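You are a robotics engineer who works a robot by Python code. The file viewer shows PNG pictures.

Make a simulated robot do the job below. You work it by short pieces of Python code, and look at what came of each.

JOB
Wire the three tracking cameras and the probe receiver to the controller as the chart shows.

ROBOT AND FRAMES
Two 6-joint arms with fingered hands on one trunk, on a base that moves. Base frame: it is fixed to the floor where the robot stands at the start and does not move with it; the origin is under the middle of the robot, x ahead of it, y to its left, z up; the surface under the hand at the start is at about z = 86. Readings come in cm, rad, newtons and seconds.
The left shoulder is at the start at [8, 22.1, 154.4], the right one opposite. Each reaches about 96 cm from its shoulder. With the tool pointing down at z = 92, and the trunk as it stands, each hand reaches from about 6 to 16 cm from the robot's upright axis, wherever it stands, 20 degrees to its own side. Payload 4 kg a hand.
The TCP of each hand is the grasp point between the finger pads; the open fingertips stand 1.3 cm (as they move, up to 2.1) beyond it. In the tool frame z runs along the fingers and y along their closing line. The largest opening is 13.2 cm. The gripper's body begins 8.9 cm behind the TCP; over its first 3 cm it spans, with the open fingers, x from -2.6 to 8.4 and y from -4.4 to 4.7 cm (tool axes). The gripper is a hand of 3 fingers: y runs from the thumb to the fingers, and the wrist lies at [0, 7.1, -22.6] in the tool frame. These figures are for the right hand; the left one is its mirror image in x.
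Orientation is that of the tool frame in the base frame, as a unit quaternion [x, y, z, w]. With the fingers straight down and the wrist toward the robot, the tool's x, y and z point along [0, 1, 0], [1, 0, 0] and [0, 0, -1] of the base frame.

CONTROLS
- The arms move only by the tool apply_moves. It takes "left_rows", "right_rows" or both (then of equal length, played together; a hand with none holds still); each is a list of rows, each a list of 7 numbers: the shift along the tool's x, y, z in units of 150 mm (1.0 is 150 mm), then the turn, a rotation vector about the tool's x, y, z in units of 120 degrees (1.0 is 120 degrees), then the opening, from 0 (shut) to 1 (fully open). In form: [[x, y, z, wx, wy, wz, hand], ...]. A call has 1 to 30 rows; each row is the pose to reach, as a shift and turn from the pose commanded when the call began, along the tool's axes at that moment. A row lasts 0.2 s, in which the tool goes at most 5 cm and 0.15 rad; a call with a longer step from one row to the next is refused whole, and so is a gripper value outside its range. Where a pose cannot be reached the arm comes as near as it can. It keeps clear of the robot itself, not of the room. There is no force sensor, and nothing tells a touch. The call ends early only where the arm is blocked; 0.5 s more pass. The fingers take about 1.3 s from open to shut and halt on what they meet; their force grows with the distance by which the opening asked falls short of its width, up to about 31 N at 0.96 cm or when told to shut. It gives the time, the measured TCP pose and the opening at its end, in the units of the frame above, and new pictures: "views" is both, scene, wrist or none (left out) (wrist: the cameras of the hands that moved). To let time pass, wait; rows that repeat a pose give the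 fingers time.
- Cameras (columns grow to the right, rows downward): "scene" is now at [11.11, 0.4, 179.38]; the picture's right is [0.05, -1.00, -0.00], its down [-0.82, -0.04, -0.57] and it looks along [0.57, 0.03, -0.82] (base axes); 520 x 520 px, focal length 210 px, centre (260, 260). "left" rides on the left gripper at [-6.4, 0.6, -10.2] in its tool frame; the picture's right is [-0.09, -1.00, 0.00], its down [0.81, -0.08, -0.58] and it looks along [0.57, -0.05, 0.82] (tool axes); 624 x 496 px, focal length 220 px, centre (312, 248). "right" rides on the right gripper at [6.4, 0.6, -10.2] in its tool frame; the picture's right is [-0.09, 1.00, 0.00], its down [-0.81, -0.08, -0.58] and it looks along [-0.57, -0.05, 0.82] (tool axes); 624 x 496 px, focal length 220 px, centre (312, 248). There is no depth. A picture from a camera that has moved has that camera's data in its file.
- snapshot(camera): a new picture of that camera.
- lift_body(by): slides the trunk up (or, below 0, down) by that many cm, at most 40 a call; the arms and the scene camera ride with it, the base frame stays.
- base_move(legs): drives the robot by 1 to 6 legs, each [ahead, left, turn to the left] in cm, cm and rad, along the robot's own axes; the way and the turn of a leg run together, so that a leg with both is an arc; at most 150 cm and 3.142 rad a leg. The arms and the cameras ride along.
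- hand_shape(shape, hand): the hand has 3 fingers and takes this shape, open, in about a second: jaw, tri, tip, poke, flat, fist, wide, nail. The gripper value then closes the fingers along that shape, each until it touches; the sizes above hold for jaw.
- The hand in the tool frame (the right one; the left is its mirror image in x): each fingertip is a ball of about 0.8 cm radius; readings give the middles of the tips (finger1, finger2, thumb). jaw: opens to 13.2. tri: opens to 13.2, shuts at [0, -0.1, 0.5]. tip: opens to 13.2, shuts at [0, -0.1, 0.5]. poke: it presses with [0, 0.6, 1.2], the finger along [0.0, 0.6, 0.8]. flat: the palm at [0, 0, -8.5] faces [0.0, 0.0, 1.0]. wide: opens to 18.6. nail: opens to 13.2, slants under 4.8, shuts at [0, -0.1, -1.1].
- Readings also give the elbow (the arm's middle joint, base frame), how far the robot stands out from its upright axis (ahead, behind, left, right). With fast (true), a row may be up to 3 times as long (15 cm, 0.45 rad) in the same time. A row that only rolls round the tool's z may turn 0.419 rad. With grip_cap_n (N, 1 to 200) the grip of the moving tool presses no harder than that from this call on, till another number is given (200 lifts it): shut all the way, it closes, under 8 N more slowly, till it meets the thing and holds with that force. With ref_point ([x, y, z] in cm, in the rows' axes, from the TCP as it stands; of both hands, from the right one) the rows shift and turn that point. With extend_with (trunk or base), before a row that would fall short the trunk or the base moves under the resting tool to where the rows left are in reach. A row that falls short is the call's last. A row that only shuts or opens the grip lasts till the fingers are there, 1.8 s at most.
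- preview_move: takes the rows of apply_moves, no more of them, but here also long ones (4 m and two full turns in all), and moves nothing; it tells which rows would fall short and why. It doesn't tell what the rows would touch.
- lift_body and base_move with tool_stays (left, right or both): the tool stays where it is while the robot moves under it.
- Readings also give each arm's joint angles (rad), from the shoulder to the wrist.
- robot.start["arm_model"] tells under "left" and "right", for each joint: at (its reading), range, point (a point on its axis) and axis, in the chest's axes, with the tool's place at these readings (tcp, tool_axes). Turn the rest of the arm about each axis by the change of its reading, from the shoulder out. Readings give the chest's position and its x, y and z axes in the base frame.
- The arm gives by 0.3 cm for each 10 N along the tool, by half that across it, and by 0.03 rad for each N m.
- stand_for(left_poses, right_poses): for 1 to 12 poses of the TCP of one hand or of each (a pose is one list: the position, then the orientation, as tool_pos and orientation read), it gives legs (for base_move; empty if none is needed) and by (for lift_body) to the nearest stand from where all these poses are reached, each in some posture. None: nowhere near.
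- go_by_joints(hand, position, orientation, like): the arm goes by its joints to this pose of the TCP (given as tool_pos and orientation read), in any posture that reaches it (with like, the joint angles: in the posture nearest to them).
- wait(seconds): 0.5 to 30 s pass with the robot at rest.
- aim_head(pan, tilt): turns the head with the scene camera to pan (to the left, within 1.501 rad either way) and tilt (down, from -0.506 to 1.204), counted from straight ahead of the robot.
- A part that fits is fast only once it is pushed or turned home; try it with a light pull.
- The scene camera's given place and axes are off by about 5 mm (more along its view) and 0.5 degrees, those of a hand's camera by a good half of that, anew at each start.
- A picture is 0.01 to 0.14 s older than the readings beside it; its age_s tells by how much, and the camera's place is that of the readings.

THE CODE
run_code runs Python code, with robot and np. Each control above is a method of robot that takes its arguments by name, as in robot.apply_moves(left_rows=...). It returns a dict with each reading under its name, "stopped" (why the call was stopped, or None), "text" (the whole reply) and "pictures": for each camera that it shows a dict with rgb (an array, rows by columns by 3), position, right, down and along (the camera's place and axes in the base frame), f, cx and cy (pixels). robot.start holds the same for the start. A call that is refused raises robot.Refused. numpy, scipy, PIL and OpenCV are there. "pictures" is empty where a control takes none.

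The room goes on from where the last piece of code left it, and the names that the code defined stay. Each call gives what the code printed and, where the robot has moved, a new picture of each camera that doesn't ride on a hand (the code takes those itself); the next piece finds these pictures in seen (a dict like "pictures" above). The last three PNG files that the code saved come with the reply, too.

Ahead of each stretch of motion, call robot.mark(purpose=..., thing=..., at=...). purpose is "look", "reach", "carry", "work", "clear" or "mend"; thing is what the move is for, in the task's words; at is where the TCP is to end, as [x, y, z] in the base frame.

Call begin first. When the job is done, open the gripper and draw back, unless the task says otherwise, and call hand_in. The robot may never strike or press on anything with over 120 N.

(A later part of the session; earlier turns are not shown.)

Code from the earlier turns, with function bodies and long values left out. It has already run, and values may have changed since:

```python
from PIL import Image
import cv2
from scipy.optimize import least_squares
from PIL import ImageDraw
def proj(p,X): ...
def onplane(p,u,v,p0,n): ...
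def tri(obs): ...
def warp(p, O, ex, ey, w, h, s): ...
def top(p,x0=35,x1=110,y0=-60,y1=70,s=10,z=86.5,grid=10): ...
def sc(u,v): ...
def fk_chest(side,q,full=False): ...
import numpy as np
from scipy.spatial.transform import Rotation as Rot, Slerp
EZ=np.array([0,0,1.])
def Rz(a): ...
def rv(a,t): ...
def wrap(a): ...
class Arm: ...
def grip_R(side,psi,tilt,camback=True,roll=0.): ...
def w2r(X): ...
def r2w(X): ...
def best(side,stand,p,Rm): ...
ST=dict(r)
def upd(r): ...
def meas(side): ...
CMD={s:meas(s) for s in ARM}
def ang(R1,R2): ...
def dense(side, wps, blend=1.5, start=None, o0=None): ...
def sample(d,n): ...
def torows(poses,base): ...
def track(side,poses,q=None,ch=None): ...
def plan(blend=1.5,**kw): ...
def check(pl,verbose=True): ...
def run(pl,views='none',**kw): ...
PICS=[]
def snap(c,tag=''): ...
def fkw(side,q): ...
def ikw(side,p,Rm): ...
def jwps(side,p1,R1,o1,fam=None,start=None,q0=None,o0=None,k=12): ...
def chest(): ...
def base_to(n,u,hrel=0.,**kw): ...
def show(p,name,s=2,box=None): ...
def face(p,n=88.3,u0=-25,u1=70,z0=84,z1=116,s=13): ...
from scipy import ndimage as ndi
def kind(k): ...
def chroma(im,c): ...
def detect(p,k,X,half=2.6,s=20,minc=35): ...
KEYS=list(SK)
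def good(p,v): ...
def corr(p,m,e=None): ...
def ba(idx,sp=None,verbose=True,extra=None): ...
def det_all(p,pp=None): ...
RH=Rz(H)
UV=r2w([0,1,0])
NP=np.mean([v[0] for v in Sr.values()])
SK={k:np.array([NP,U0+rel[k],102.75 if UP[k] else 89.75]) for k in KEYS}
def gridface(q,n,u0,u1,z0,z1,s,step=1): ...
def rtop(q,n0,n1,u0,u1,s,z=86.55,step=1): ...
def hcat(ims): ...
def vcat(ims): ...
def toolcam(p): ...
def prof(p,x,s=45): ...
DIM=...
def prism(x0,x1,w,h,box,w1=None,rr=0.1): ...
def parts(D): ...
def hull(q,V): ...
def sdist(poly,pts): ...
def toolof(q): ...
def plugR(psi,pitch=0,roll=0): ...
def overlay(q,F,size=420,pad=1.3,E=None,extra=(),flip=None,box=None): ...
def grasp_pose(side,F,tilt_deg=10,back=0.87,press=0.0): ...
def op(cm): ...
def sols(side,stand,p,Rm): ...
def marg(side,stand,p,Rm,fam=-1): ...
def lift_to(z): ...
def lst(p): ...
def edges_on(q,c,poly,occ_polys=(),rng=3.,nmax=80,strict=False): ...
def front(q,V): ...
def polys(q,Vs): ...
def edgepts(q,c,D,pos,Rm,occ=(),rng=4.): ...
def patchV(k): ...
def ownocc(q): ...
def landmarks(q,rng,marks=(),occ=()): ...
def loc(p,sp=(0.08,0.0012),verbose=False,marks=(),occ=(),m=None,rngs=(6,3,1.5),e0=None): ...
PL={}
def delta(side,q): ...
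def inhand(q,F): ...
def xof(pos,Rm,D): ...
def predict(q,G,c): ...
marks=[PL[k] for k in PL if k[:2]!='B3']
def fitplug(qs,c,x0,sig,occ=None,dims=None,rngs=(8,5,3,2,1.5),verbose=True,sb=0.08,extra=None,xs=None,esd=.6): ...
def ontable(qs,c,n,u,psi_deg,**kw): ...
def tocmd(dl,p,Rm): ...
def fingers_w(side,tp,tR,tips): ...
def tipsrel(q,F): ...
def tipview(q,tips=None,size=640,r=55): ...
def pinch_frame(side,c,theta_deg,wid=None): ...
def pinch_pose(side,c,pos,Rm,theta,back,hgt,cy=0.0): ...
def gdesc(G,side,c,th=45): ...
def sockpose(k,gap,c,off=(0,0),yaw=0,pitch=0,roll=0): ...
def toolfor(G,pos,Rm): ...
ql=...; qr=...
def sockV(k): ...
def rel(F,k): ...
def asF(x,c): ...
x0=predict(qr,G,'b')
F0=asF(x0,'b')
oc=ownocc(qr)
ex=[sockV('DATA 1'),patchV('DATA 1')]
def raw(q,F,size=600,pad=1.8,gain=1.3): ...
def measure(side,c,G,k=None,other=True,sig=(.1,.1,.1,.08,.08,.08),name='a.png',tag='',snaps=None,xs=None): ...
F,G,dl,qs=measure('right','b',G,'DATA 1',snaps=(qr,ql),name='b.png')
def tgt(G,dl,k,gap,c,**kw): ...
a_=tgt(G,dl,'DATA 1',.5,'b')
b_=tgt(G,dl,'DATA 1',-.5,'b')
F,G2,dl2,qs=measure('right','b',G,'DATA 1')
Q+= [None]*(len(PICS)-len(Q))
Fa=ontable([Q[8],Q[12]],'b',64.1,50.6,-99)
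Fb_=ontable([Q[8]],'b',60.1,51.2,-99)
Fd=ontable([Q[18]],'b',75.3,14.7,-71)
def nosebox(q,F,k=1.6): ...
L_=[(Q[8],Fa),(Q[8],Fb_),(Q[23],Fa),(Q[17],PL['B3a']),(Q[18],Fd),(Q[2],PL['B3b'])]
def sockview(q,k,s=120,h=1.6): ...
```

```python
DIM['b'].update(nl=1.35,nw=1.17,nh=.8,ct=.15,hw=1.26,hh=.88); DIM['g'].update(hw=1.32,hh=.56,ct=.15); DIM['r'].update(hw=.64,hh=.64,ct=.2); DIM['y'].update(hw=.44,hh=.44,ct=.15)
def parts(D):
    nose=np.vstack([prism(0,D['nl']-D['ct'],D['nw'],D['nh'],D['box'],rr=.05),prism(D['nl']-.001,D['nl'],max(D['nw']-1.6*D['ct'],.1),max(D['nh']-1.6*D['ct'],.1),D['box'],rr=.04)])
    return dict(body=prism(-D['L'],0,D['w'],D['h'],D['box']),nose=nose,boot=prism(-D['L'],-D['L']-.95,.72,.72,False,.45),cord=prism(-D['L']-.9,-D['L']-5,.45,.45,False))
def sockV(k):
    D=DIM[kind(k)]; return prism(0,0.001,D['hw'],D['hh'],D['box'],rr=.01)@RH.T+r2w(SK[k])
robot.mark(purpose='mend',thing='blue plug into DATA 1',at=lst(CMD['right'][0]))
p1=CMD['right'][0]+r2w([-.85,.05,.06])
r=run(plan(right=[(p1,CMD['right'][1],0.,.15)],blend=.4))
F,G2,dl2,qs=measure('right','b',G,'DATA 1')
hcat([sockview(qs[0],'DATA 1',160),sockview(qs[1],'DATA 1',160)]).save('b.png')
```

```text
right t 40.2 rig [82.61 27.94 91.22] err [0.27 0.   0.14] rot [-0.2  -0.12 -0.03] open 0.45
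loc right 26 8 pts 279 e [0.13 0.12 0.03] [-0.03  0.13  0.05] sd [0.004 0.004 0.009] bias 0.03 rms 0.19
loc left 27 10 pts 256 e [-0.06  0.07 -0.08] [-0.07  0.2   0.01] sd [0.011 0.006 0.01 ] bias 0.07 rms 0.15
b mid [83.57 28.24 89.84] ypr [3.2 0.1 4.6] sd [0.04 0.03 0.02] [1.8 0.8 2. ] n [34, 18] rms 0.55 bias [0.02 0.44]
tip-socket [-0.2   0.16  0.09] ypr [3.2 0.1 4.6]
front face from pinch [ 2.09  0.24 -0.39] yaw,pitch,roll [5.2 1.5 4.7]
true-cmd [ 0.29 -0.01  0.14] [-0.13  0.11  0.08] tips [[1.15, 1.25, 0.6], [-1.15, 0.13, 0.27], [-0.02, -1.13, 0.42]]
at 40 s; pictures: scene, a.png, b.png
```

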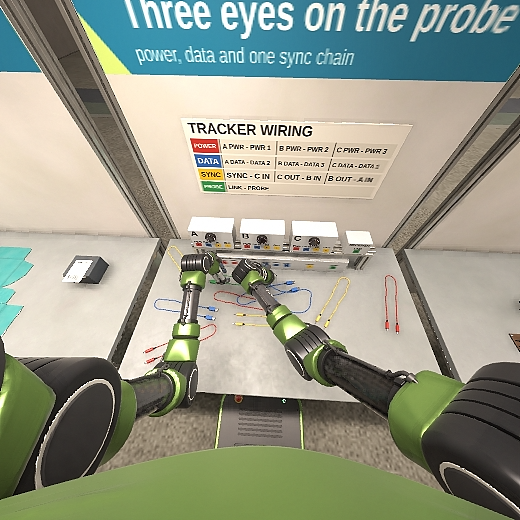

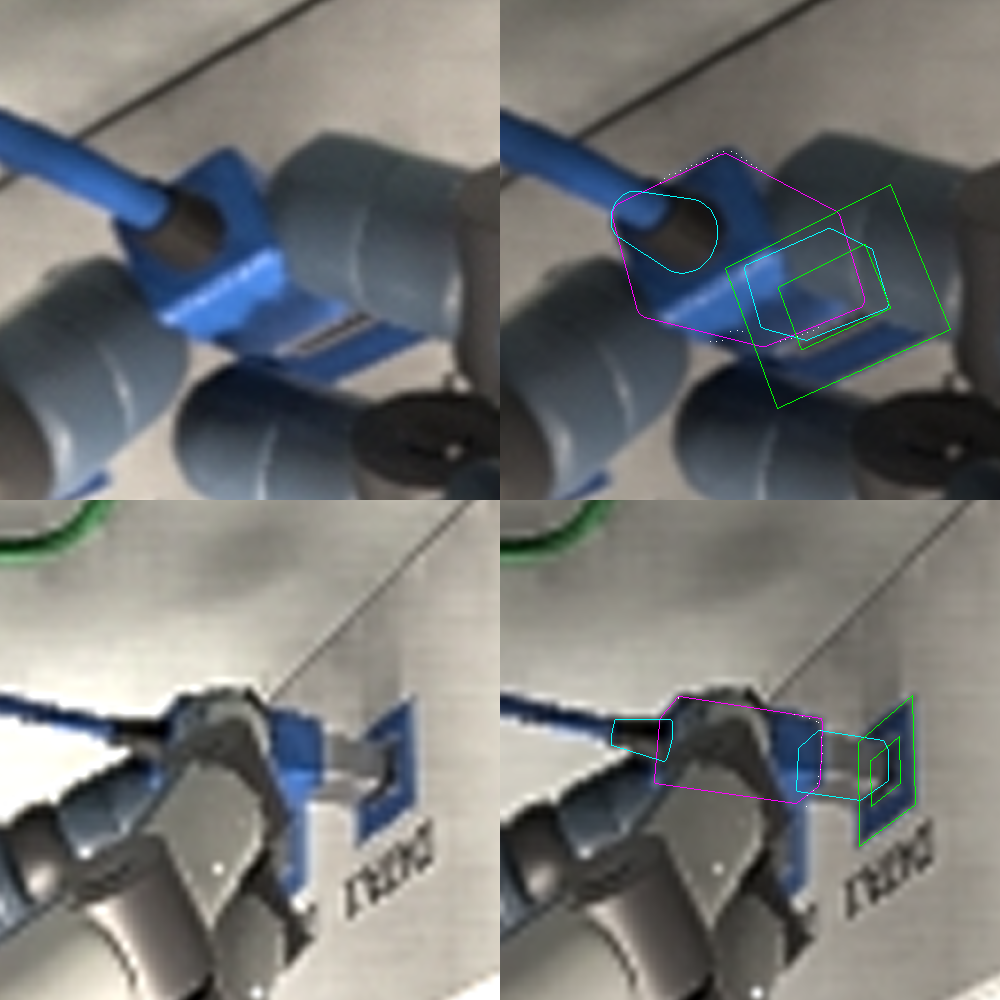

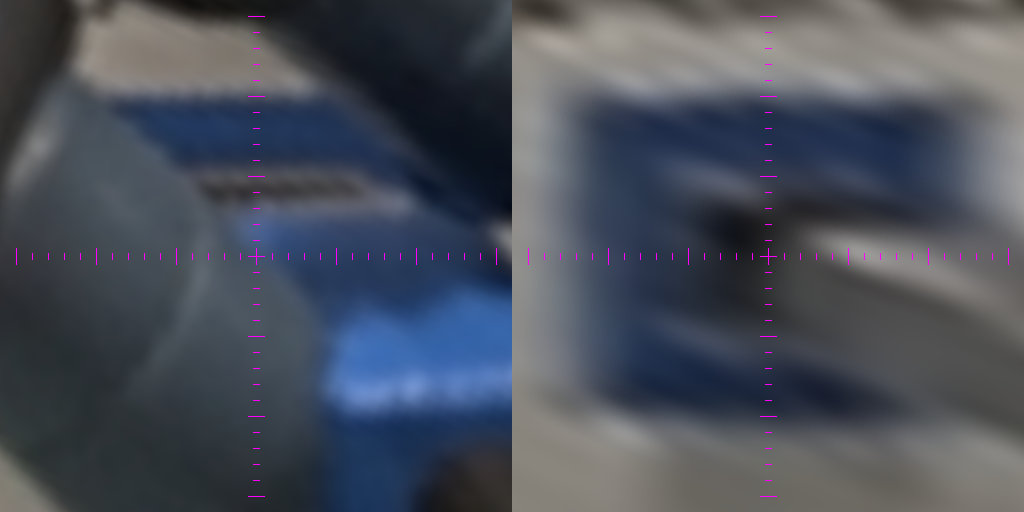

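```python
Q+= [None]*(len(PICS)-len(Q)); Q[26],Q[27]=qs
Q[21]=loc(PICS[21],sp=(.15,.002),marks=marks)
def zoom(img,c,r,size):
    s=size/2/r; A=np.array([[s,0,size/2-s*(c[0]-.5)-.5],[0,s,size/2-s*(c[1]-.5)-.5]])
    return Image.fromarray(cv2.warpAffine(np.ascontiguousarray(img),A,(size,size),flags=cv2.INTER_CUBIC))
rows=[]
for i in (21,22,26):
    f=Q[i]['rgb'].astype(np.float32); ra=(f[...,2]-f[...,0])/(f[...,2]+f[...,0]+5)
    g=np.clip(255*(f/255)**.6,0,255).astype(np.uint8)
    rows.append(hcat([zoom(g,(318,224),28,420),zoom(np.clip(ra*400+30,0,255).astype(np.uint8),(318,224),28,420).convert('RGB'),zoom(np.clip((f[...,2]-f[...,0])*2+20,0,255).astype(np.uint8),(318,224),28,420).convert('RGB')]))
vcat(rows).save('a.png')
```

```text
Traceback (most recent call last):
  File "code41", line 3, in <module>
    Q[21]=loc(PICS[21],sp=(.15,.002),marks=marks)
          ~~~^^^^^^^^^^^^^^^^^^^^^^^^^^^^^^^^^^^^
  File "code24", line 62, in loc
    q=corr(p,m,(x*sg)[:6]); LM=landmarks(q,rng,marks,occ)
                               ~~~~~~~~~^^^^^^^^^^^^^^^^^
  File "code24", line 53, in landmarks
    V=parts(F['D'])['body']@F['R'].T+F['pos']
      ~~~~~^^^^^^^^
  File "code40", line 4, in parts
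    nose=np.vstack([prism(0,D['nl']-D['ct'],D['nw'],D['nh'],D['box'],rr=.05),prism(D['nl']-.001,D['nl'],max(D['nw']-1.6*D['ct'],.1),max(D['nh']-1.6*D['ct'],.1),D['box'],rr=.04)])
                                    ~^^^^^^
KeyError: 'ct'
at 40 s; pictures: none, as the robot has not moved
```

```python
for F_ in list(PL.values())+marks:
    F_['D']=dict(DIM[F_['c']]); F_['pos']=r2w(F_['x'][:3])+F_['R'][:,0]*F_['D']['L']/2
Q[21]=loc(PICS[21],sp=(.15,.002),marks=marks)
def zoom(img,c,r,size):
    s=size/2/r; A=np.array([[s,0,size/2-s*(c[0]-.5)-.5],[0,s,size/2-s*(c[1]-.5)-.5]])
    return Image.fromarray(cv2.warpAffine(np.ascontiguousarray(img),A,(size,size),flags=cv2.INTER_CUBIC))
rows=[]
for i in (21,22,26):
    f=Q[i]['rgb'].astype(np.float32); ra=(f[...,2]-f[...,0])/(f[...,2]+f[...,0]+5)
    g=np.clip(255*(f/255)**.6,0,255).astype(np.uint8)
    rows.append(hcat([zoom(g,(318,224),28,420),zoom(np.clip(ra*400+30,0,255).astype(np.uint8),(318,224),28,420).convert('RGB'),zoom(np.clip((f[...,2]-f[...,0])*2+20,0,255).astype(np.uint8),(318,224),28,420).convert('RGB')]))
vcat(rows).save('a.png')
```

```text
at 40 s; pictures: a.png
```

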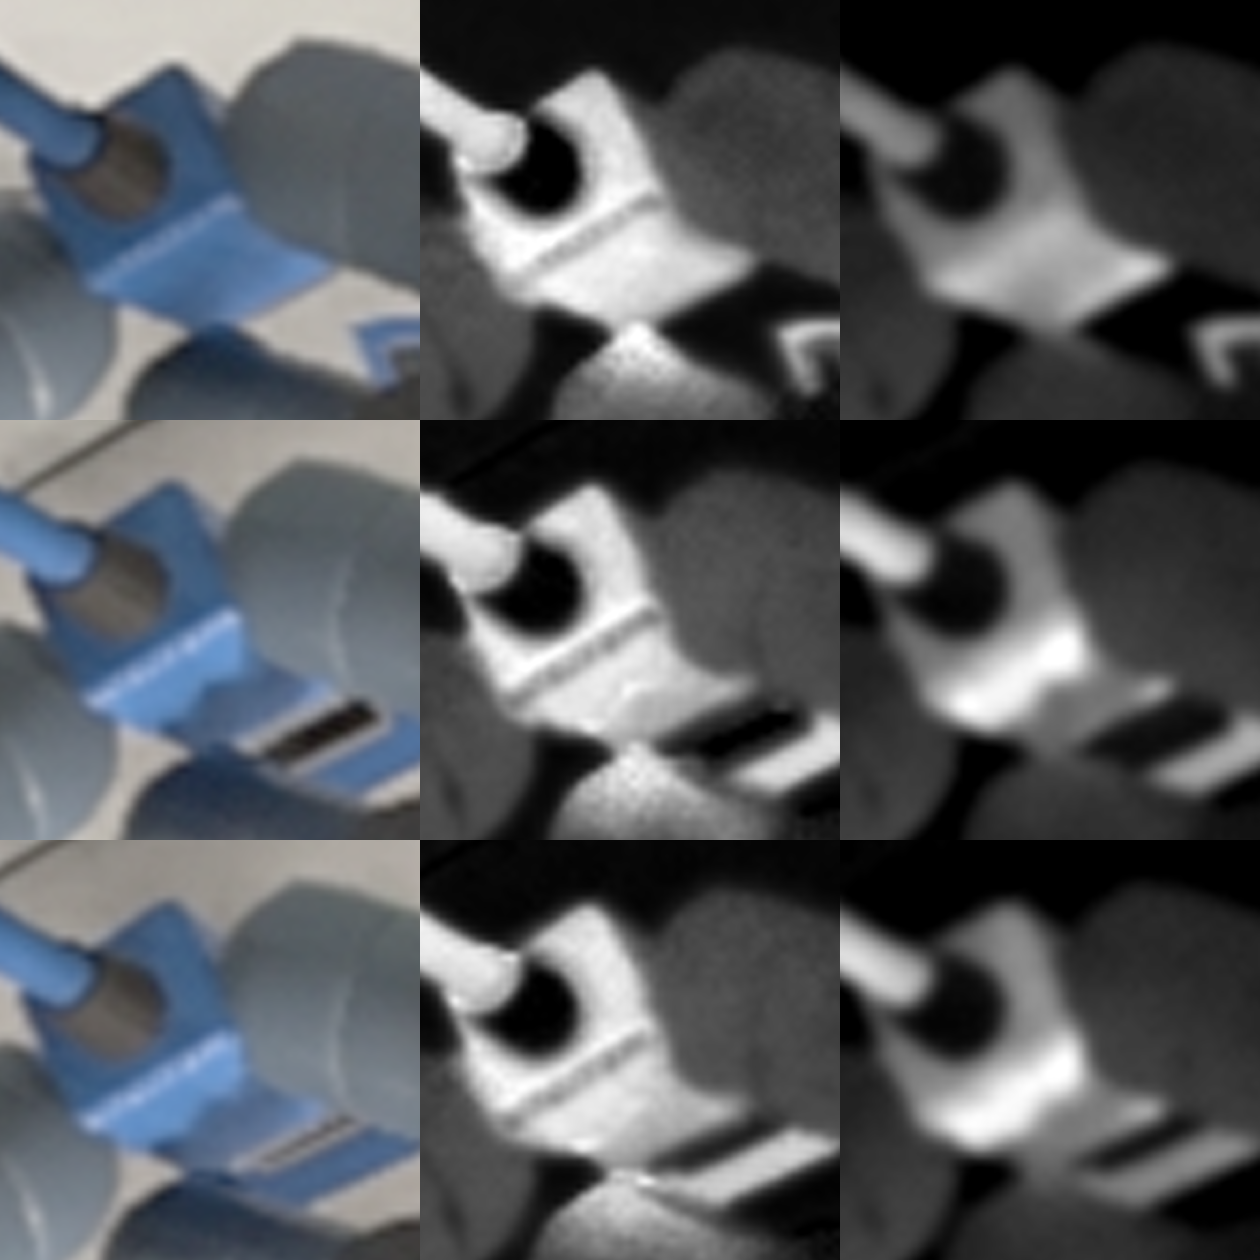

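```python
def ratio(f,c):
    R,G_,B=f[...,0],f[...,1],f[...,2]
    if c=='b': return (B-R)/(B+R+8)
    if c=='r': return (R-G_)/(R+G_+8)
    if c=='g': return (G_-R)/(G_+R+8)
    return (G_-B)/(G_+B+8)
RT={'b':(.27,.24),'r':(.27,.2),'g':(.2,.14),'y':(.25,.2)}
def find_edges(q,c,pts,nr,rng,inv=False):
    """subpixel edges by RGB unmixing; the inner side has the plug's colour, the outer has not"""
    if not len(pts): return np.zeros((0,2)),np.zeros(0,int)
    cache=q['_cache']
    if 'f' not in cache: cache['f']=q['rgb'].astype(np.float32)
    f=cache['f']; w=7 if q['cam']=='right' else 6
    t=np.arange(-rng-2.5,rng+2.51,.25); xy=pts[:,None]+t[None,:,None]*nr[:,None]-.5; co=[xy[...,1],xy[...,0]]
    pr=np.stack([ndi.map_coordinates(f[...,k],co,order=1,mode='nearest') for k in range(3)],-1); ra=ratio(pr,c)
    out=[];idx=[];J=np.where(abs(t)<=rng)[0]; hi,lo=RT[c]
    for k in range(len(pts)):
        ri,ro=ra[k,J-w],ra[k,J+w]; ok=(ri>hi)&(ro<lo)&(ri-ro>.13)
        if not ok.any(): continue
        g=np.linalg.norm(pr[k,J-3]-pr[k,J+3],axis=1)*(np.clip(ra[k,J-4]-ra[k,J+4],0,1)+.02)*np.exp(-.5*(t[J]/rng)**2); j=J[ok][np.argmax(g[ok])]
        a,b=pr[k,j-w],pr[k,j+w]; d=a-b
        if d@d<15**2: continue
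        v=(pr[k,j-w:j+w+1]-b)@d/(d@d); z=np.where((v[:-1]>=.5)&(v[1:]<.5))[0]
        if not len(z): continue
        m=z[np.argmin(abs(z-w))]
        if abs(m-w)>4 or v.max()>1.35 or v.min()<-.35: continue
        out.append(pts[k]+nr[k]*(t[j-w+m]+.25*(v[m]-.5)/(v[m]-v[m+1]))); idx.append(k)
    return np.array(out).reshape(-1,2),np.array(idx,int)
def polysample(poly,nmax=140):
    e=np.roll(poly,-1,0)-poly; l=np.linalg.norm(e,axis=1)+1e-9; cs=np.r_[0,np.cumsum(l)]; s=np.arange(0,cs[-1]-1e-3,max(.8,cs[-1]/nmax)); i=np.searchsorted(cs,s,'right')-1
    return poly[i]+e[i]*((s-cs[i])/l[i])[:,None],np.c_[e[i,1],-e[i,0]]/l[i,None]
BOOT=dict(L=.9,w0=.72,w1=.48)
def parts(D):
    nose=np.vstack([prism(0,D['nl']-D['ct'],D['nw'],D['nh'],D['box'],rr=.05),prism(D['nl']-.001,D['nl'],max(D['nw']-1.6*D['ct'],.1),max(D['nh']-1.6*D['ct'],.1),D['box'],rr=.04)])
    bw=D.get('bw',.72)
    return dict(body=prism(-D['L'],0,D['w'],D['h'],D['box']),nose=nose,boot=prism(-D['L'],-D['L']-.9,bw,bw,False,.48),cord=prism(-D['L']-.9,-D['L']-2.5,.7,.7,False),rear=prism(-D['L'],-D['L']+.06,D['w'],D['h'],D['box']))
def feats(q,c,D,pos,Rm,occ,rng,om=0.3):
    Pp={k:v@Rm.T+pos for k,v in parts(D).items()}
    if not front(q,Pp['body']): return []
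    cl=Rm.T@(q['position']-pos); Hh,Ww=q['rgb'].shape[:2]; body=hull(q,Pp['body']); oc=polys(q,occ); out=[]
    inside=lambda p:(p[:,0]>4)&(p[:,0]<Ww-4)&(p[:,1]>4)&(p[:,1]<Hh-4)
    dep=lambda V:np.linalg.norm(V.mean(0)-q['position'])
    pts,nr=polysample(body); k=inside(pts)
    for o in polys(q,[Pp['cord']]+([Pp['nose']] if cl[0]>0 else [])+([Pp['boot']] if cl[0]<-D['L'] else [])): k&=sdist(o,pts)>1.2
    behind=cl[0]<-D['L']-5 and np.hypot(cl[1],cl[2])<-cl[0]*.8 and -cl[0]<20
    if behind: rear=hull(q,Pp['rear']); onrear=sdist(rear,pts)>-.01; onrear=abs(sdist(rear,pts))<.4
    else: onrear=np.zeros(len(pts),bool)
    for o in oc: k&=(sdist(o,pts)>om)|(onrear&(sdist(o,pts)>-2.5))
    out.append(('body',find_edges(q,c,pts[k],nr[k],rng)[0]))
    if behind:
        pts,nr=polysample(hull(q,Pp['boot']),50); k=inside(pts)&(sdist(body,pts)<-2)
        for o in polys(q,[Pp['cord']]): k&=sdist(o,pts)>1.2
        out.append(('boot',find_edges(q,c,pts[k],-nr[k],min(rng,3))[0]))
    return [o for o in out if len(o[1])]
BIAS={'left':0.0,'right':0.0}
def fitplug(qs,c,x0,sig,occ=None,dims=None,rngs=(8,5,3,2,1.5),verbose=True,sb=0.15,extra=None,xs=None,esd=.5):
    x0=np.array(x0,float); xm=np.r_[x0,np.zeros(4),BIAS['left'],BIAS['right']]; sig=np.r_[sig,dims if dims is not None else [1e-4]*3,.05,sb,sb]; D0=DIM[c]; x=xm.copy()
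    if xs is not None: x[:6]=xs
    def un(x):
        D=dict(D0); D['L']+=x[6]; D['w']+=x[7]; D['h']+=x[8] if D['box'] else x[7]; D['bw']=D0.get('bw',.72)+x[9]
        Rm=plugR(*x[3:6]); return D,r2w(x[:3])+Rm[:,0]*D['L']/2,Rm
    for rng in rngs:
        D,pos,Rm=un(x); E=[feats(q,c,D,pos,Rm,occ[i] if occ else (),rng) for i,q in enumerate(qs)]
        def f(y):
            x=xm+y*sig; D,pos,Rm=un(x); V={k:v@Rm.T+pos for k,v in parts(D).items() if k in('body','boot')}
            return np.concatenate([(sdist(hull(q,V[k]),e)-(x[10 if q['cam']=='left' else 11] if k=='body' else 0))/esd for q,fe in zip(qs,E) for k,e in fe]+([extra(D,pos,Rm)] if extra else [])+[y])
        nE=sum(len(e) for fe in E for k,e in fe)
        def loss(z):
            r=np.vstack([np.log1p(z),1/(1+z),-1/(1+z)**2]) if rng<=3 else np.vstack([2*(np.sqrt(1+z)-1),(1+z)**-.5,-.5*(1+z)**-1.5])
            r[2]=0; r[:,nE:]=np.vstack([z,np.ones_like(z),np.zeros_like(z)])[:,nE:]; return r
        so=least_squares(f,(x-xm)/sig,loss=loss,xtol=1e-4,ftol=1e-5); x=xm+so.x*sig
    cov=np.linalg.inv(so.jac.T@so.jac)*np.outer(sig,sig); sd=np.sqrt(np.diag(cov)); D,pos,Rm=un(x)
    E=[np.vstack([e for k,e in fe]) if fe else np.zeros((0,2)) for fe in E]
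    if verbose: print(c,'mid',x[:3].round(2),'ypr',np.degrees(x[3:6]).round(1),'sd',sd[:3].round(2),np.degrees(sd[3:6]).round(1),'n',[len(e) for e in E],'rms',round(float(so.fun[:nE].std()*esd),2) if nE else 0,'bias',x[10:].round(2),'bw',round(D['bw'],2),*(['dims',round(D['L'],2),round(D['w'],2),round(D['h'],2)] if dims is not None else []))
    return dict(x=x[:6],pos=pos,R=Rm,D=D,E=E,c=c,sd=sd,cov=cov)
def overlay(q,F,size=420,pad=1.3,E=None,extra=(),flip=None,box=None):
    Pp={k:v@F['R'].T+F['pos'] for k,v in parts(F['D']).items() if k not in('cord',)}
    uv=proj(q,np.vstack(list(Pp.values()))); c=(uv.max(0)+uv.min(0))/2; r=max((uv.max(0)-uv.min(0)).max()/2*pad,10)
    if box: c,r=np.array(box[:2],float),box[2]
    s=size/2/r; im=zoom((255*(q['rgb']/255.)**.7).astype(np.uint8),c,r,size); d=ImageDraw.Draw(im)
    T=lambda P_:[tuple(p) for p in (P_-c)*s+size/2]
    for k,V in Pp.items(): h=T(hull(q,V)); d.line(h+h[:1],fill=(255,0,255) if k in('body','rear') else (0,255,255))
    for V in extra: h=T(hull(q,V)); d.line(h+h[:1],fill=(0,255,0))
    if E is not None:
        for u,v in T(E): d.rectangle((u-.5,v-.5,u+.5,v+.5),fill=(255,255,255))
    return im
def raw(q,F,size=600,pad=1.8):
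    uv=proj(q,np.vstack([v@F['R'].T+F['pos'] for k,v in parts(F['D']).items() if k!='cord'])); c=(uv.max(0)+uv.min(0))/2; r=max((uv.max(0)-uv.min(0)).max()/2*pad,10)
    return zoom((255*(q['rgb']/255.)**.7).astype(np.uint8),c,r,size)
# sizes from on-table views
qs_=[Q[17],Q[18]]; F=fitplug(qs_,'b',PL['B3a']['x'],[1,1,.03,.3,.005,.001],occ=[ownocc(q_) for q_ in qs_],dims=[.2,.2,.2],sb=.01,rngs=(3,2,1.5))
qs_=[Q[i] for i in (2,7,9,11,13)]; F=fitplug(qs_,'b',[76.1,3.95,86.5,1.35,0,0],[1,1,.1,.3,.005,.001],occ=[ownocc(q_) for q_ in qs_],dims=[.2,.2,.2],sb=.2,rngs=(3,2,1.5))
qs_=[Q[i] for i in (1,6,8,12,23)]; F=fitplug(qs_,'b',PL['B1a']['x'],[1,1,.1,.3,.005,.001],occ=[ownocc(q_) for q_ in qs_],dims=[.2,.2,.2],sb=.2,rngs=(3,2,1.5))
ims=[]
for i,j in ((21,None),(22,23),(24,25),(26,27)):
    qs_=[Q[i]]+([Q[j]] if j else []); oc=ownocc(Q[i])
    F=fitplug(qs_,'b',predict(Q[i],G,'b'),[.1,.1,.1,.08,.08,.08],occ=[oc]+([oc+ownocc(Q[j])] if j else []),rngs=(3,2,1.5)); print(*rel(F,'DATA 1'),*gdesc(inhand(Q[i],F),'right','b'))
    ims.append(overlay(Q[i],F,560,E=F['E'][0]))
vcat([hcat(ims[:2]),hcat(ims[2:])]).save('a.png')
```

```text
b mid [77.27  4.59 86.49] ypr [62.9  0.2 -0. ] sd [0.01 0.01 0.01] [0.2 0.2 0.1] n [127, 132] rms 0.53 bias [0. 0.] bw 0.69 dims 2.65 1.42 1.23
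b mid [76.11  3.96 86.44] ypr [77.3 -0.2  0. ] sd [0.   0.01 0.01] [0.1 0.2 0.1] n [126, 69, 77, 126, 127] rms 0.27 bias [ 0.   -0.01] bw 0.72 dims 2.7 1.48 1.17
b mid [64.1  50.59 86.41] ypr [-98.9   1.   -0. ] sd [0.   0.   0.01] [0.2 0.3 0.1] n [36, 97, 111, 67, 39] rms 0.29 bias [0.07 0.  ] bw 0.72 dims 2.67 1.43 1.32
b mid [77.2   4.57 91.01] ypr [63.   2.7 -1.7] sd [0.06 0.06 0.03] [0.6 0.4 1.4] n [76] rms 0.29 bias [0.   0.09] bw 0.73
tip-socket [ -8.01 -21.3    1.39] ypr [63.   2.7 -1.7] front face from pinch [ 2.11  0.11 -0.29] yaw,pitch,roll [ 0.5  2.8 -1.9]
b mid [82.97 28.39 89.57] ypr [-3.   1.5 -1.7] sd [0.03 0.02 0.01] [0.5 0.4 1.3] n [78, 28] rms 0.36 bias [0.13 0.11] bw 0.73
tip-socket [-0.8   0.02 -0.11] ypr [-3.   1.5 -1.7] front face from pinch [ 2.22 -0.01 -0.43] yaw,pitch,roll [-1.7  1.2 -3. ]
b mid [83.79 28.23 89.71] ypr [-4.7 -0.6 -4. ] sd [0.03 0.02 0.02] [0.6 0.4 1.2] n [81, 20] rms 0.41 bias [0.04 0.07] bw 0.75
tip-socket [ 0.02 -0.21 -0.07] ypr [-4.7 -0.6 -4. ] front face from pinch [ 2.01 -0.02 -0.36] yaw,pitch,roll [-2.7  1.  -3.6]
b mid [83.62 28.13 89.82] ypr [-3.8 -0.2 -2.7] sd [0.03 0.02 0.01] [0.6 0.4 1.3] n [75, 25] rms 0.4 bias [0.08 0.09] bw 0.74
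tip-socket [-0.16 -0.28  0.06] ypr [-3.8 -0.2 -2.7] front face from pinch [ 2.15 -0.03 -0.42] yaw,pitch,roll [-1.8  1.1 -2.4]
at 40 s; pictures: a.png
```

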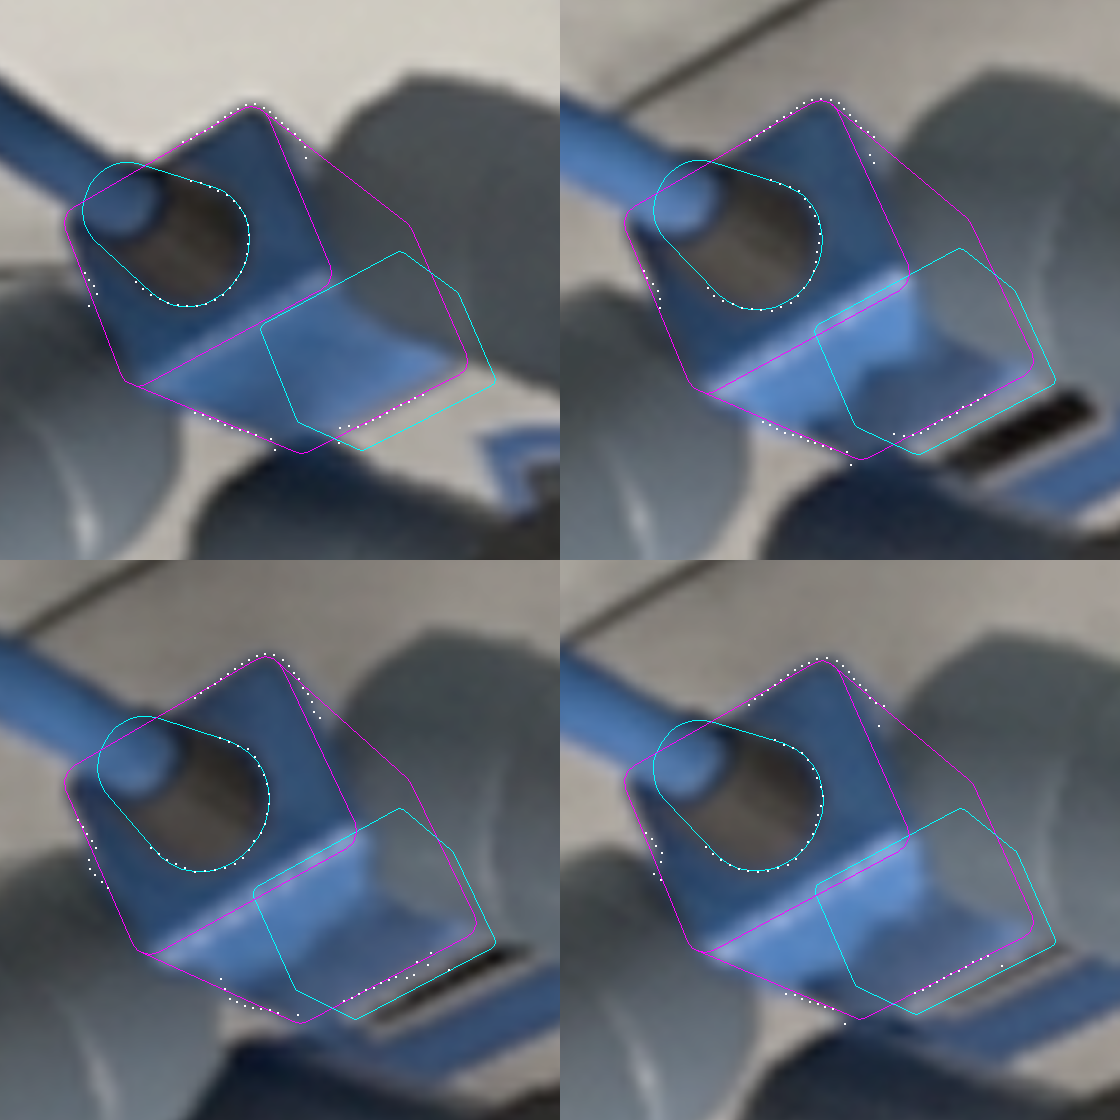

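```python
DIM['b'].update(L=2.65,w=1.43,h=1.22,nl=1.33)
p0,R0=CMD['right']
p1=p0+r2w([0,.2,-.04]); p2=p1+r2w([.6,0,0])
robot.mark(purpose='work',thing='blue plug into DATA 1',at=lst(p2))
r=run({'right':[(p1,R0,0.),(p1,R0,0.),((p1+p2)/2,R0,0.),(p2,R0,0.)]})
G=inhand(Q[26],F)
F,G2,dl2,qs=measure('right','b',G,'DATA 1')
```

```text
right t 41.6 rig [82.97 28.06 91.21] err [ 0.03 -0.08  0.17] rot [-0.2  -0.12 -0.03] open 0.51
loc right 28 7 pts 277 e [0.01 0.07 0.07] [-0.05  0.07 -0.02] sd [0.003 0.004 0.008] bias 0.04 rms 0.17
loc left 29 10 pts 252 e [-0.06  0.07 -0.08] [-0.07  0.2   0.01] sd [0.011 0.006 0.01 ] bias 0.05 rms 0.15
b mid [83.95 28.34 89.8 ] ypr [-2.9 -1.1 -0.5] sd [0.03 0.02 0.01] [0.6 0.4 1.3] n [74, 25] rms 0.31 bias [0.01 0.04] bw 0.74
tip-socket [ 0.18 -0.02  0.  ] ypr [-2.9 -1.1 -0.5]
front face from pinch [ 2.13 -0.02 -0.44] yaw,pitch,roll [-0.6  0.3 -0.4]
true-cmd [0.06 0.02 0.17] [-0.14  0.12  0.09] tips [[1.25, 1.4, 0.51], [-1.2, 0.26, 0.31], [-0.02, -1.13, 0.42]]
at 42 s; pictures: scene, a.png
```

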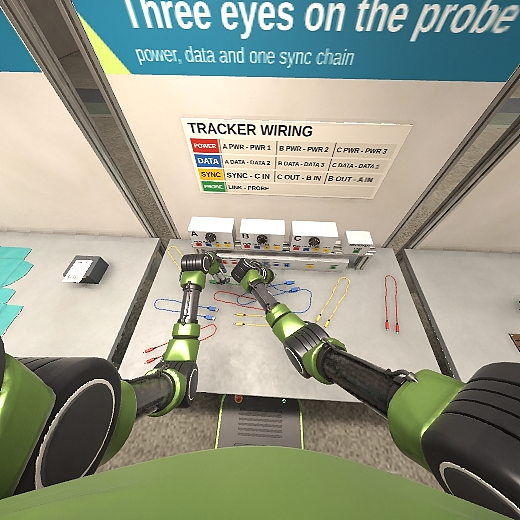

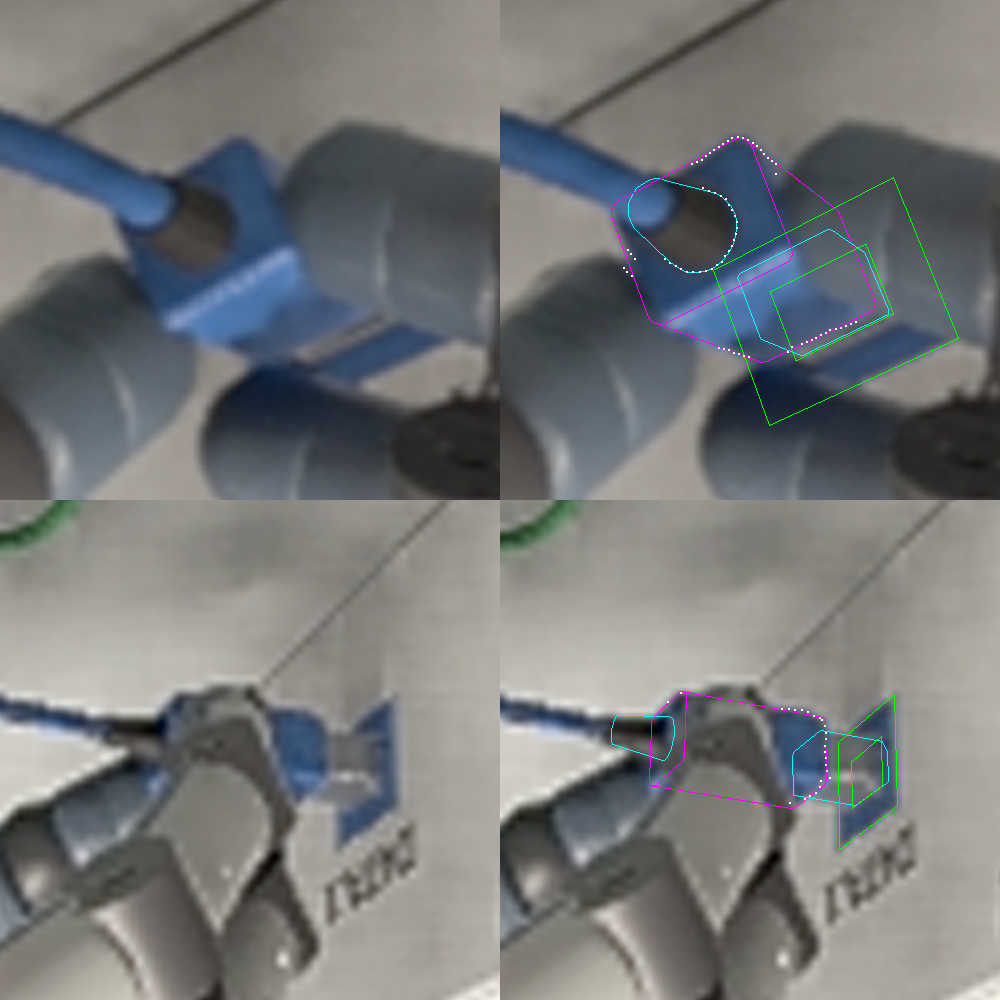

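```python
p0,R0=CMD['right']
r=run({'right':[(p0+r2w([.2*i,-.015*i,0]),R0,0.) for i in (1,2,3)]})
F,G2,dl2,qs=measure('right','b',G2,'DATA 1',sig=(.2,.1,.1,.08,.08,.08))
```

```text
right t 42.8 rig [83.43 28.13 91.01] err [-0.11  0.04 -0.03] rot [-0.13  0.15  0.19] open 0.57
loc right 30 7 pts 258 e [0.11 0.14 0.02] [-0.04  0.07 -0.04] sd [0.004 0.004 0.008] bias 0.02 rms 0.19
loc left 31 10 pts 252 e [-0.06  0.08 -0.08] [-0.07  0.21  0.01] sd [0.01  0.005 0.01 ] bias 0.06 rms 0.15
b mid [84.28 28.38 89.76] ypr [-4.   0.3 -1.7] sd [0.04 0.02 0.02] [0.7 0.4 1.2] n [67, 18] rms 0.38 bias [-0.04 -0.07] bw 0.73
tip-socket [ 0.51 -0.02  0.03] ypr [-4.   0.3 -1.7]
front face from pinch [ 1.99  0.   -0.3 ] yaw,pitch,roll [-1.8  1.7 -1.6]
true-cmd [-0.07  0.06  0.02] [-0.13  0.25  0.12] tips [[1.21, 1.22, 0.44], [-1.23, 0.01, 0.06], [0.01, -1.09, 0.27]]
at 43 s; pictures: scene, a.png
```

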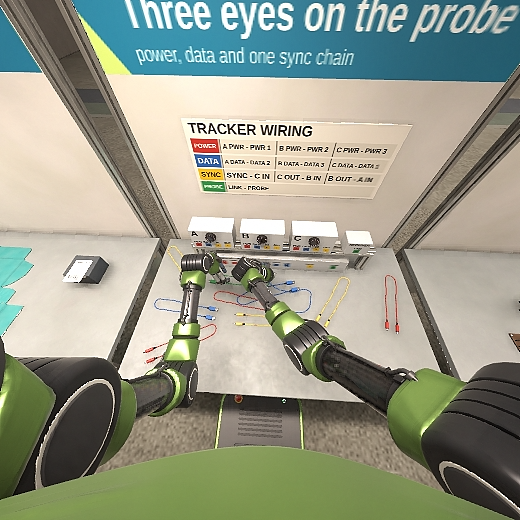

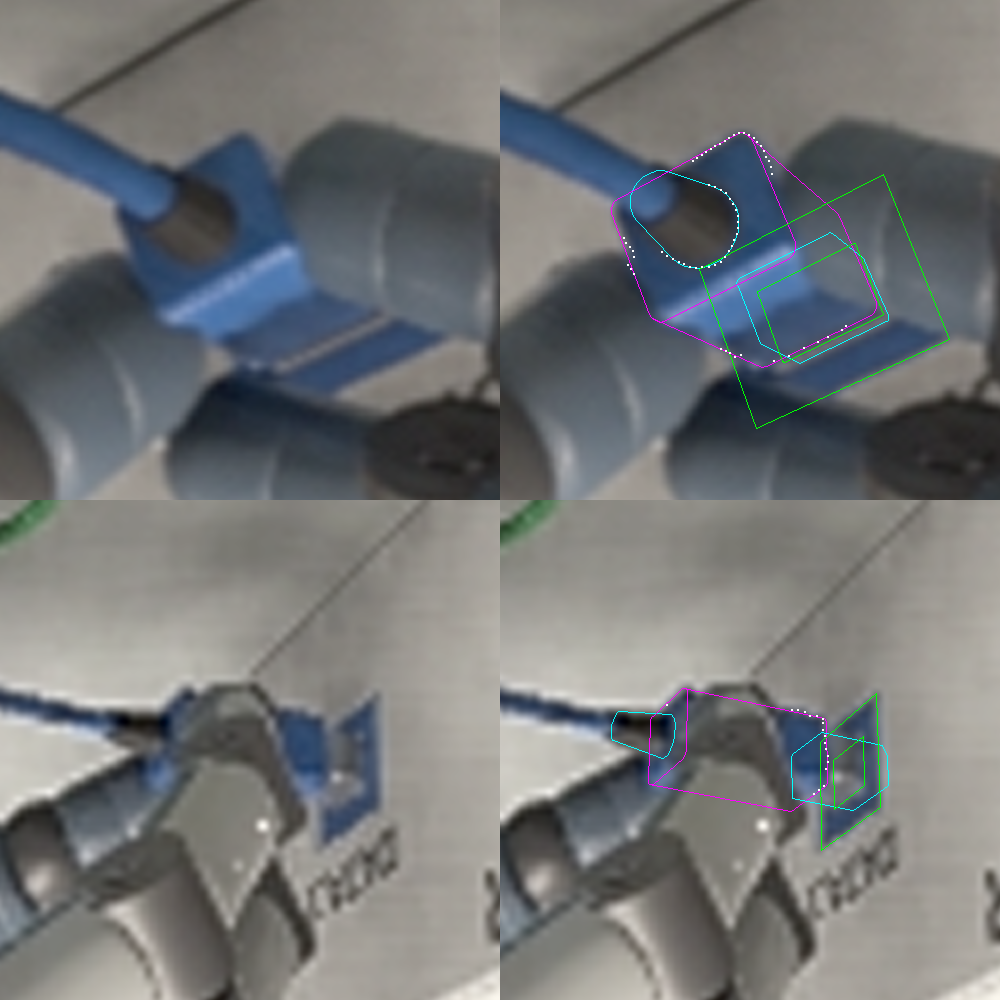

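```python
def rot_about(p,Rm,c,Rd): return c+Rd@(p-c),Rd@Rm
p0,R0=CMD['right']; c0=r2w(SK['DATA 1'])
rows=[]
for i in (1,2,3,4):
    p,Rm=rot_about(p0,R0,c0,Rz(np.radians(2.5*min(1,i/2)))); rows.append((p+r2w([.25*i,0,0]),Rm,0.))
r=run({'right':rows})
F,G2,dl2,qs=measure('right','b',G2,'DATA 1',sig=(.2,.1,.1,.08,.08,.08))
print(tipsrel(qs[0],F))
```

```text
right t 44.2 rig [84.33 27.89 91.07] err [-0.21 -0.07  0.03] rot [-0.31  0.25  0.  ] open 0.68
loc right 32 7 pts 230 e [ 0.04  0.19 -0.01] [ 0.05  0.08 -0.06] sd [0.004 0.004 0.008] bias 0.03 rms 0.19
loc left 33 10 pts 247 e [-0.07  0.06 -0.09] [-0.08  0.18  0.03] sd [0.01  0.006 0.01 ] bias 0.05 rms 0.14
b mid [85.31 28.16 89.87] ypr [ 1.6  9.4 -2.1] sd [0.05 0.02 0.02] [0.9 0.4 1.2] n [78, 20] rms 0.55 bias [0.27 0.52] bw 0.79
tip-socket [1.52 0.   0.55] ypr [ 1.6  9.4 -2.1]
front face from pinch [ 2.18 -0.01  0.  ] yaw,pitch,roll [ 1.3 10.9 -1.9]
true-cmd [-0.24  0.01  0.04] [-0.2   0.34  0.08] tips [[1.21, 1.22, 0.44], [-1.2, -0.09, 0.08], [0.01, -1.09, 0.27]]
[[-2.181  1.416  0.501]
 [-1.128 -0.839  1.71 ]
 [-2.175 -1.187  0.519]]
at 44 s; pictures: scene, a.png
```

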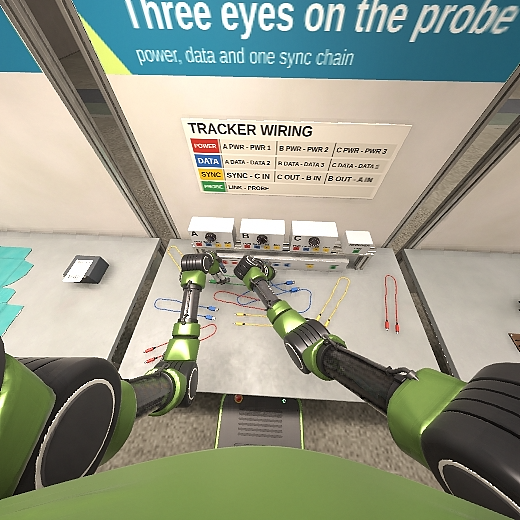

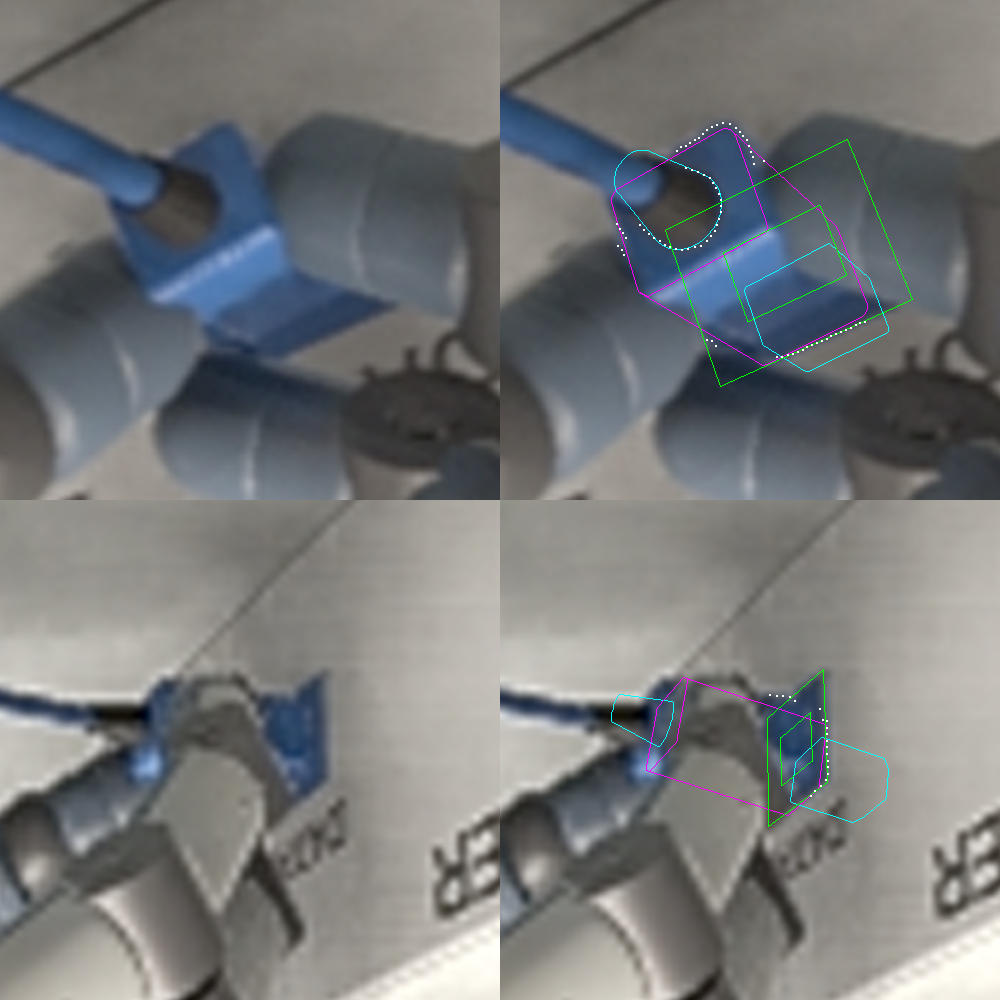

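```python
_feats=feats
def feats(q,c,D,pos,Rm,occ,rng,om=0.3):
    out=_feats(q,c,D,pos,Rm,occ,rng,om); res=[]
    near=[k for k in KEYS if kind(k)==c and np.linalg.norm(r2w(SK[k])-pos)<12]
    ps=polys(q,[patchV(k) for k in near])
    for k,e in out:
        if k=='body':
            for p in ps:
                if len(p)>=3 and len(e): e=e[abs(sdist(p,e))>1.3]
        if len(e): res.append((k,e))
    return res
def seated(qs,k,depth0=0.,occ=None,name='a.png'):
    c=kind(k); D=DIM[c]; x0=np.r_[SK[k]+[-D['L']/2-depth0,0,0],0,0,0]
    occ=occ or [sum([ownocc(q_) for q_ in qs],[]) for q in qs]
    F=fitplug(qs,c,x0,[.4,.03,.03,.025,.025,.03],occ=occ,rngs=(4,2.5,1.5),sb=.1)
    print(k,'body front to panel: gap %.2f +- %.2f'%(NP-w2r(F['pos'])[0],F['sd'][0]))
    if name: vcat([hcat([raw(q_,F,500),overlay(q_,F,500,pad=1.8,E=E)]) for q_,E in zip(qs,F['E'])]).save(name)
    return F
F=seated(qs,'DATA 1'); print(tipsrel(qs[0],F))
```

```text
b mid [85.06 28.2  89.77] ypr [-0.3 -0.  -0.7] sd [0.05 0.02 0.02] [0.9 0.9 1.2] n [56, 6] rms 0.42 bias [ 0.04 -0.02] bw 0.75
DATA 1 body front to panel: gap 0.03 +- 0.05
[[-2.034  1.351  0.421]
 [-1.132 -0.847  1.838]
 [-1.958 -1.25   0.501]]
at 44 s; pictures: a.png
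```

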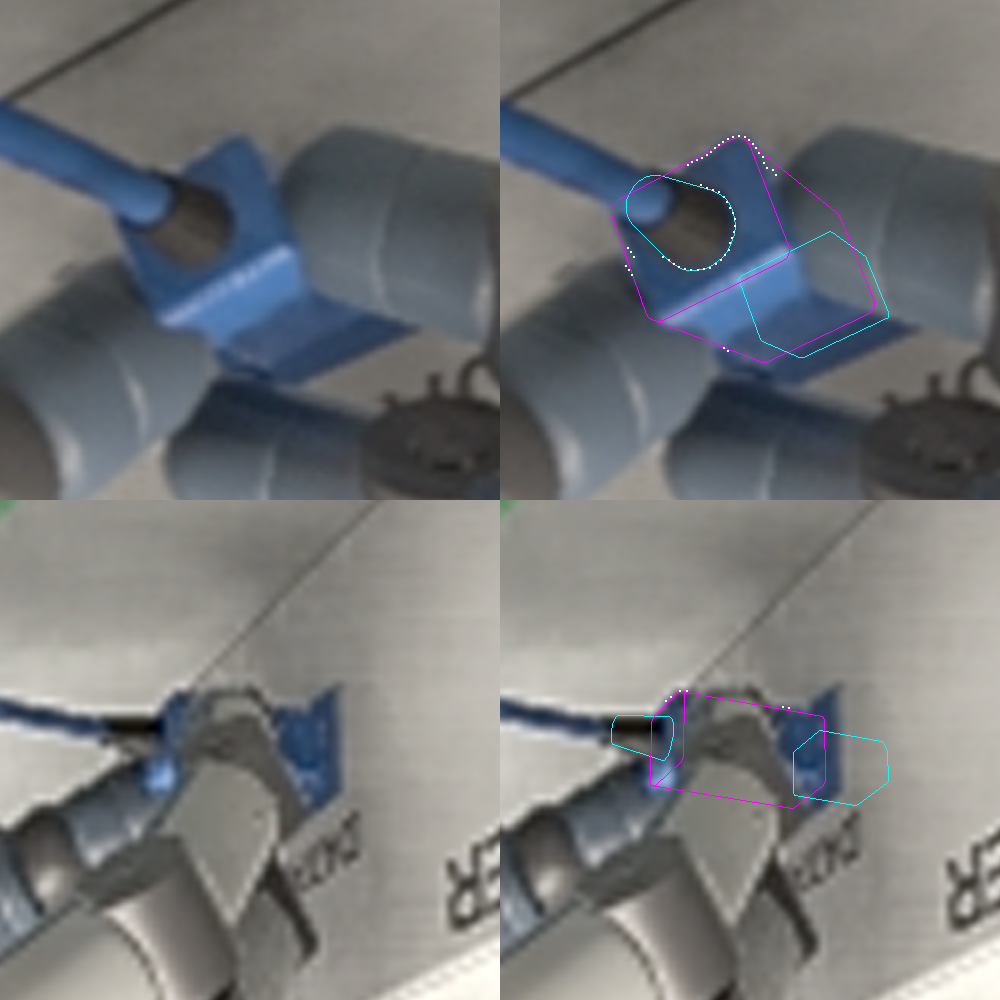

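```python
p0,R0=CMD['right']
r=run({'right':[(p0+r2w([d,0,0]),R0,0.) for d in (.25,.25,-.2,-.6,-.9)]})
qr=loc(snap('right','pull'),sp=(.15,.002)); ql=loc(snap('left','pull'),sp=(.15,.002),occ=ownocc(qr))
dl3=delta('right',qr); print(w2r(dl3[0]),ST['right_fingertips'])
F=seated([qr,ql],'DATA 1'); print(tipsrel(qr,F))
```

```text
right t 45.9 rig [84.01 27.98 91.16] err [0.37 0.01 0.12] rot [-0.12 -0.28  0.01] open 0.44
[ 0.434 -0.027  0.108] [[1.22, 1.33, 0.64], [-1.17, 0.07, 0.26], [0.03, -1.14, 0.44]]
b mid [85.12 28.21 89.75] ypr [-0.1  0.8 -1.1] sd [0.07 0.02 0.02] [0.9 0.9 1.2] n [58, 3] rms 0.52 bias [ 0.01 -0.01] bw 0.75
DATA 1 body front to panel: gap -0.03 +- 0.07
[[-2.135  1.405  0.412]
 [-1.246 -0.756  1.82 ]
 [-2.15  -1.336  0.438]]
at 46 s; pictures: scene, a.png
```

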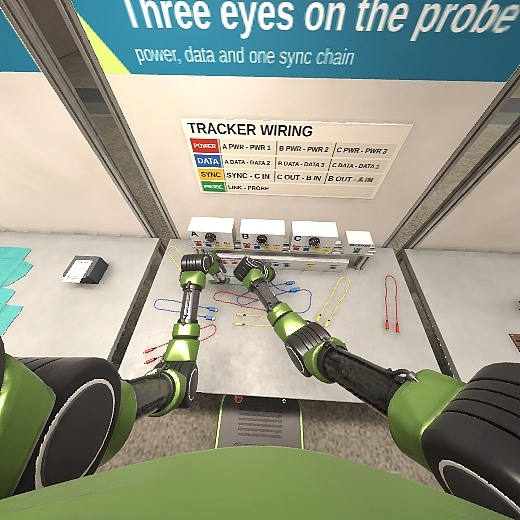

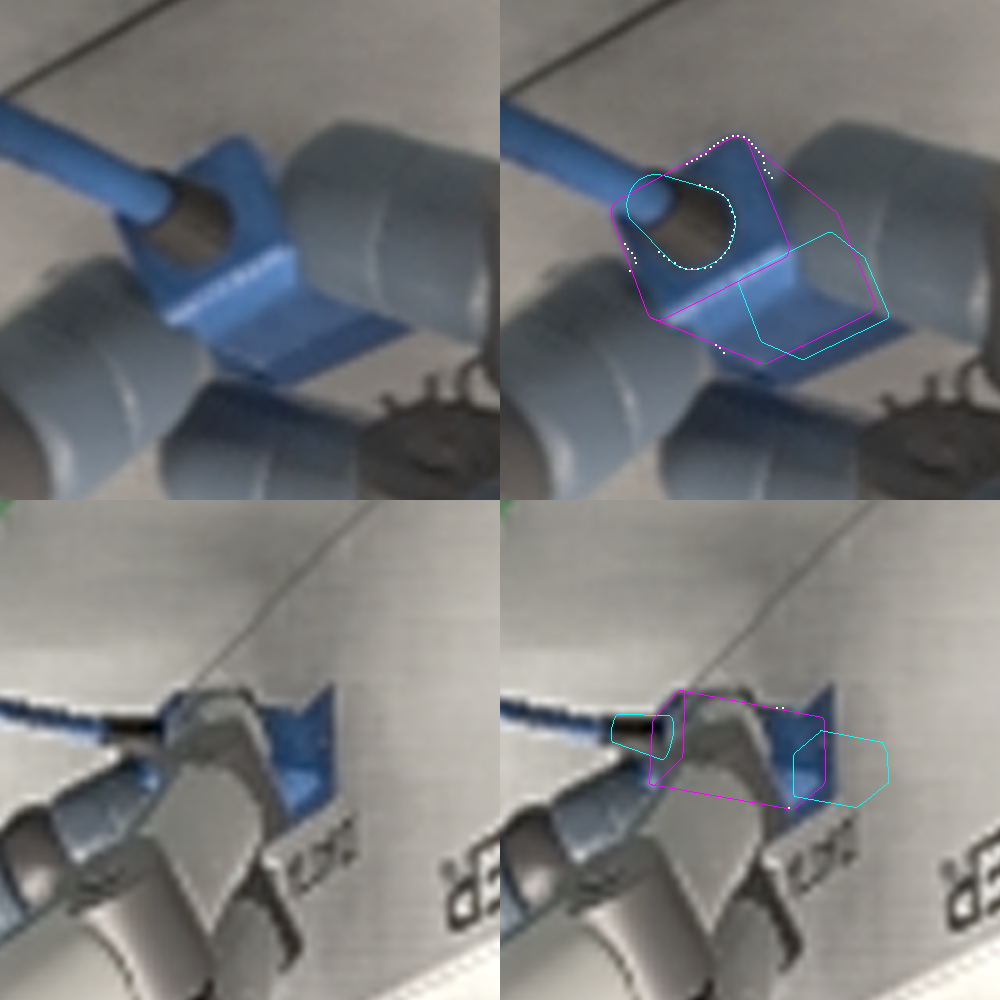

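```python
DONE=['DATA 1']
def scene(name='a.png',n0=40,n1=100,u0=-35,u1=85,s=11):
    p=snap('scene'); q=loc(p,sp=(.1,.001),rngs=(2,1.5)); rtop(q,n0,n1,u0,u1,s,z=86.4,step=5).save(name); return q
qs_=scene()
rtop(qr,60,86,-5,35,30,z=86.5,step=2).save('b.png')
```

```text
at 46 s; pictures: a.png, b.png
```

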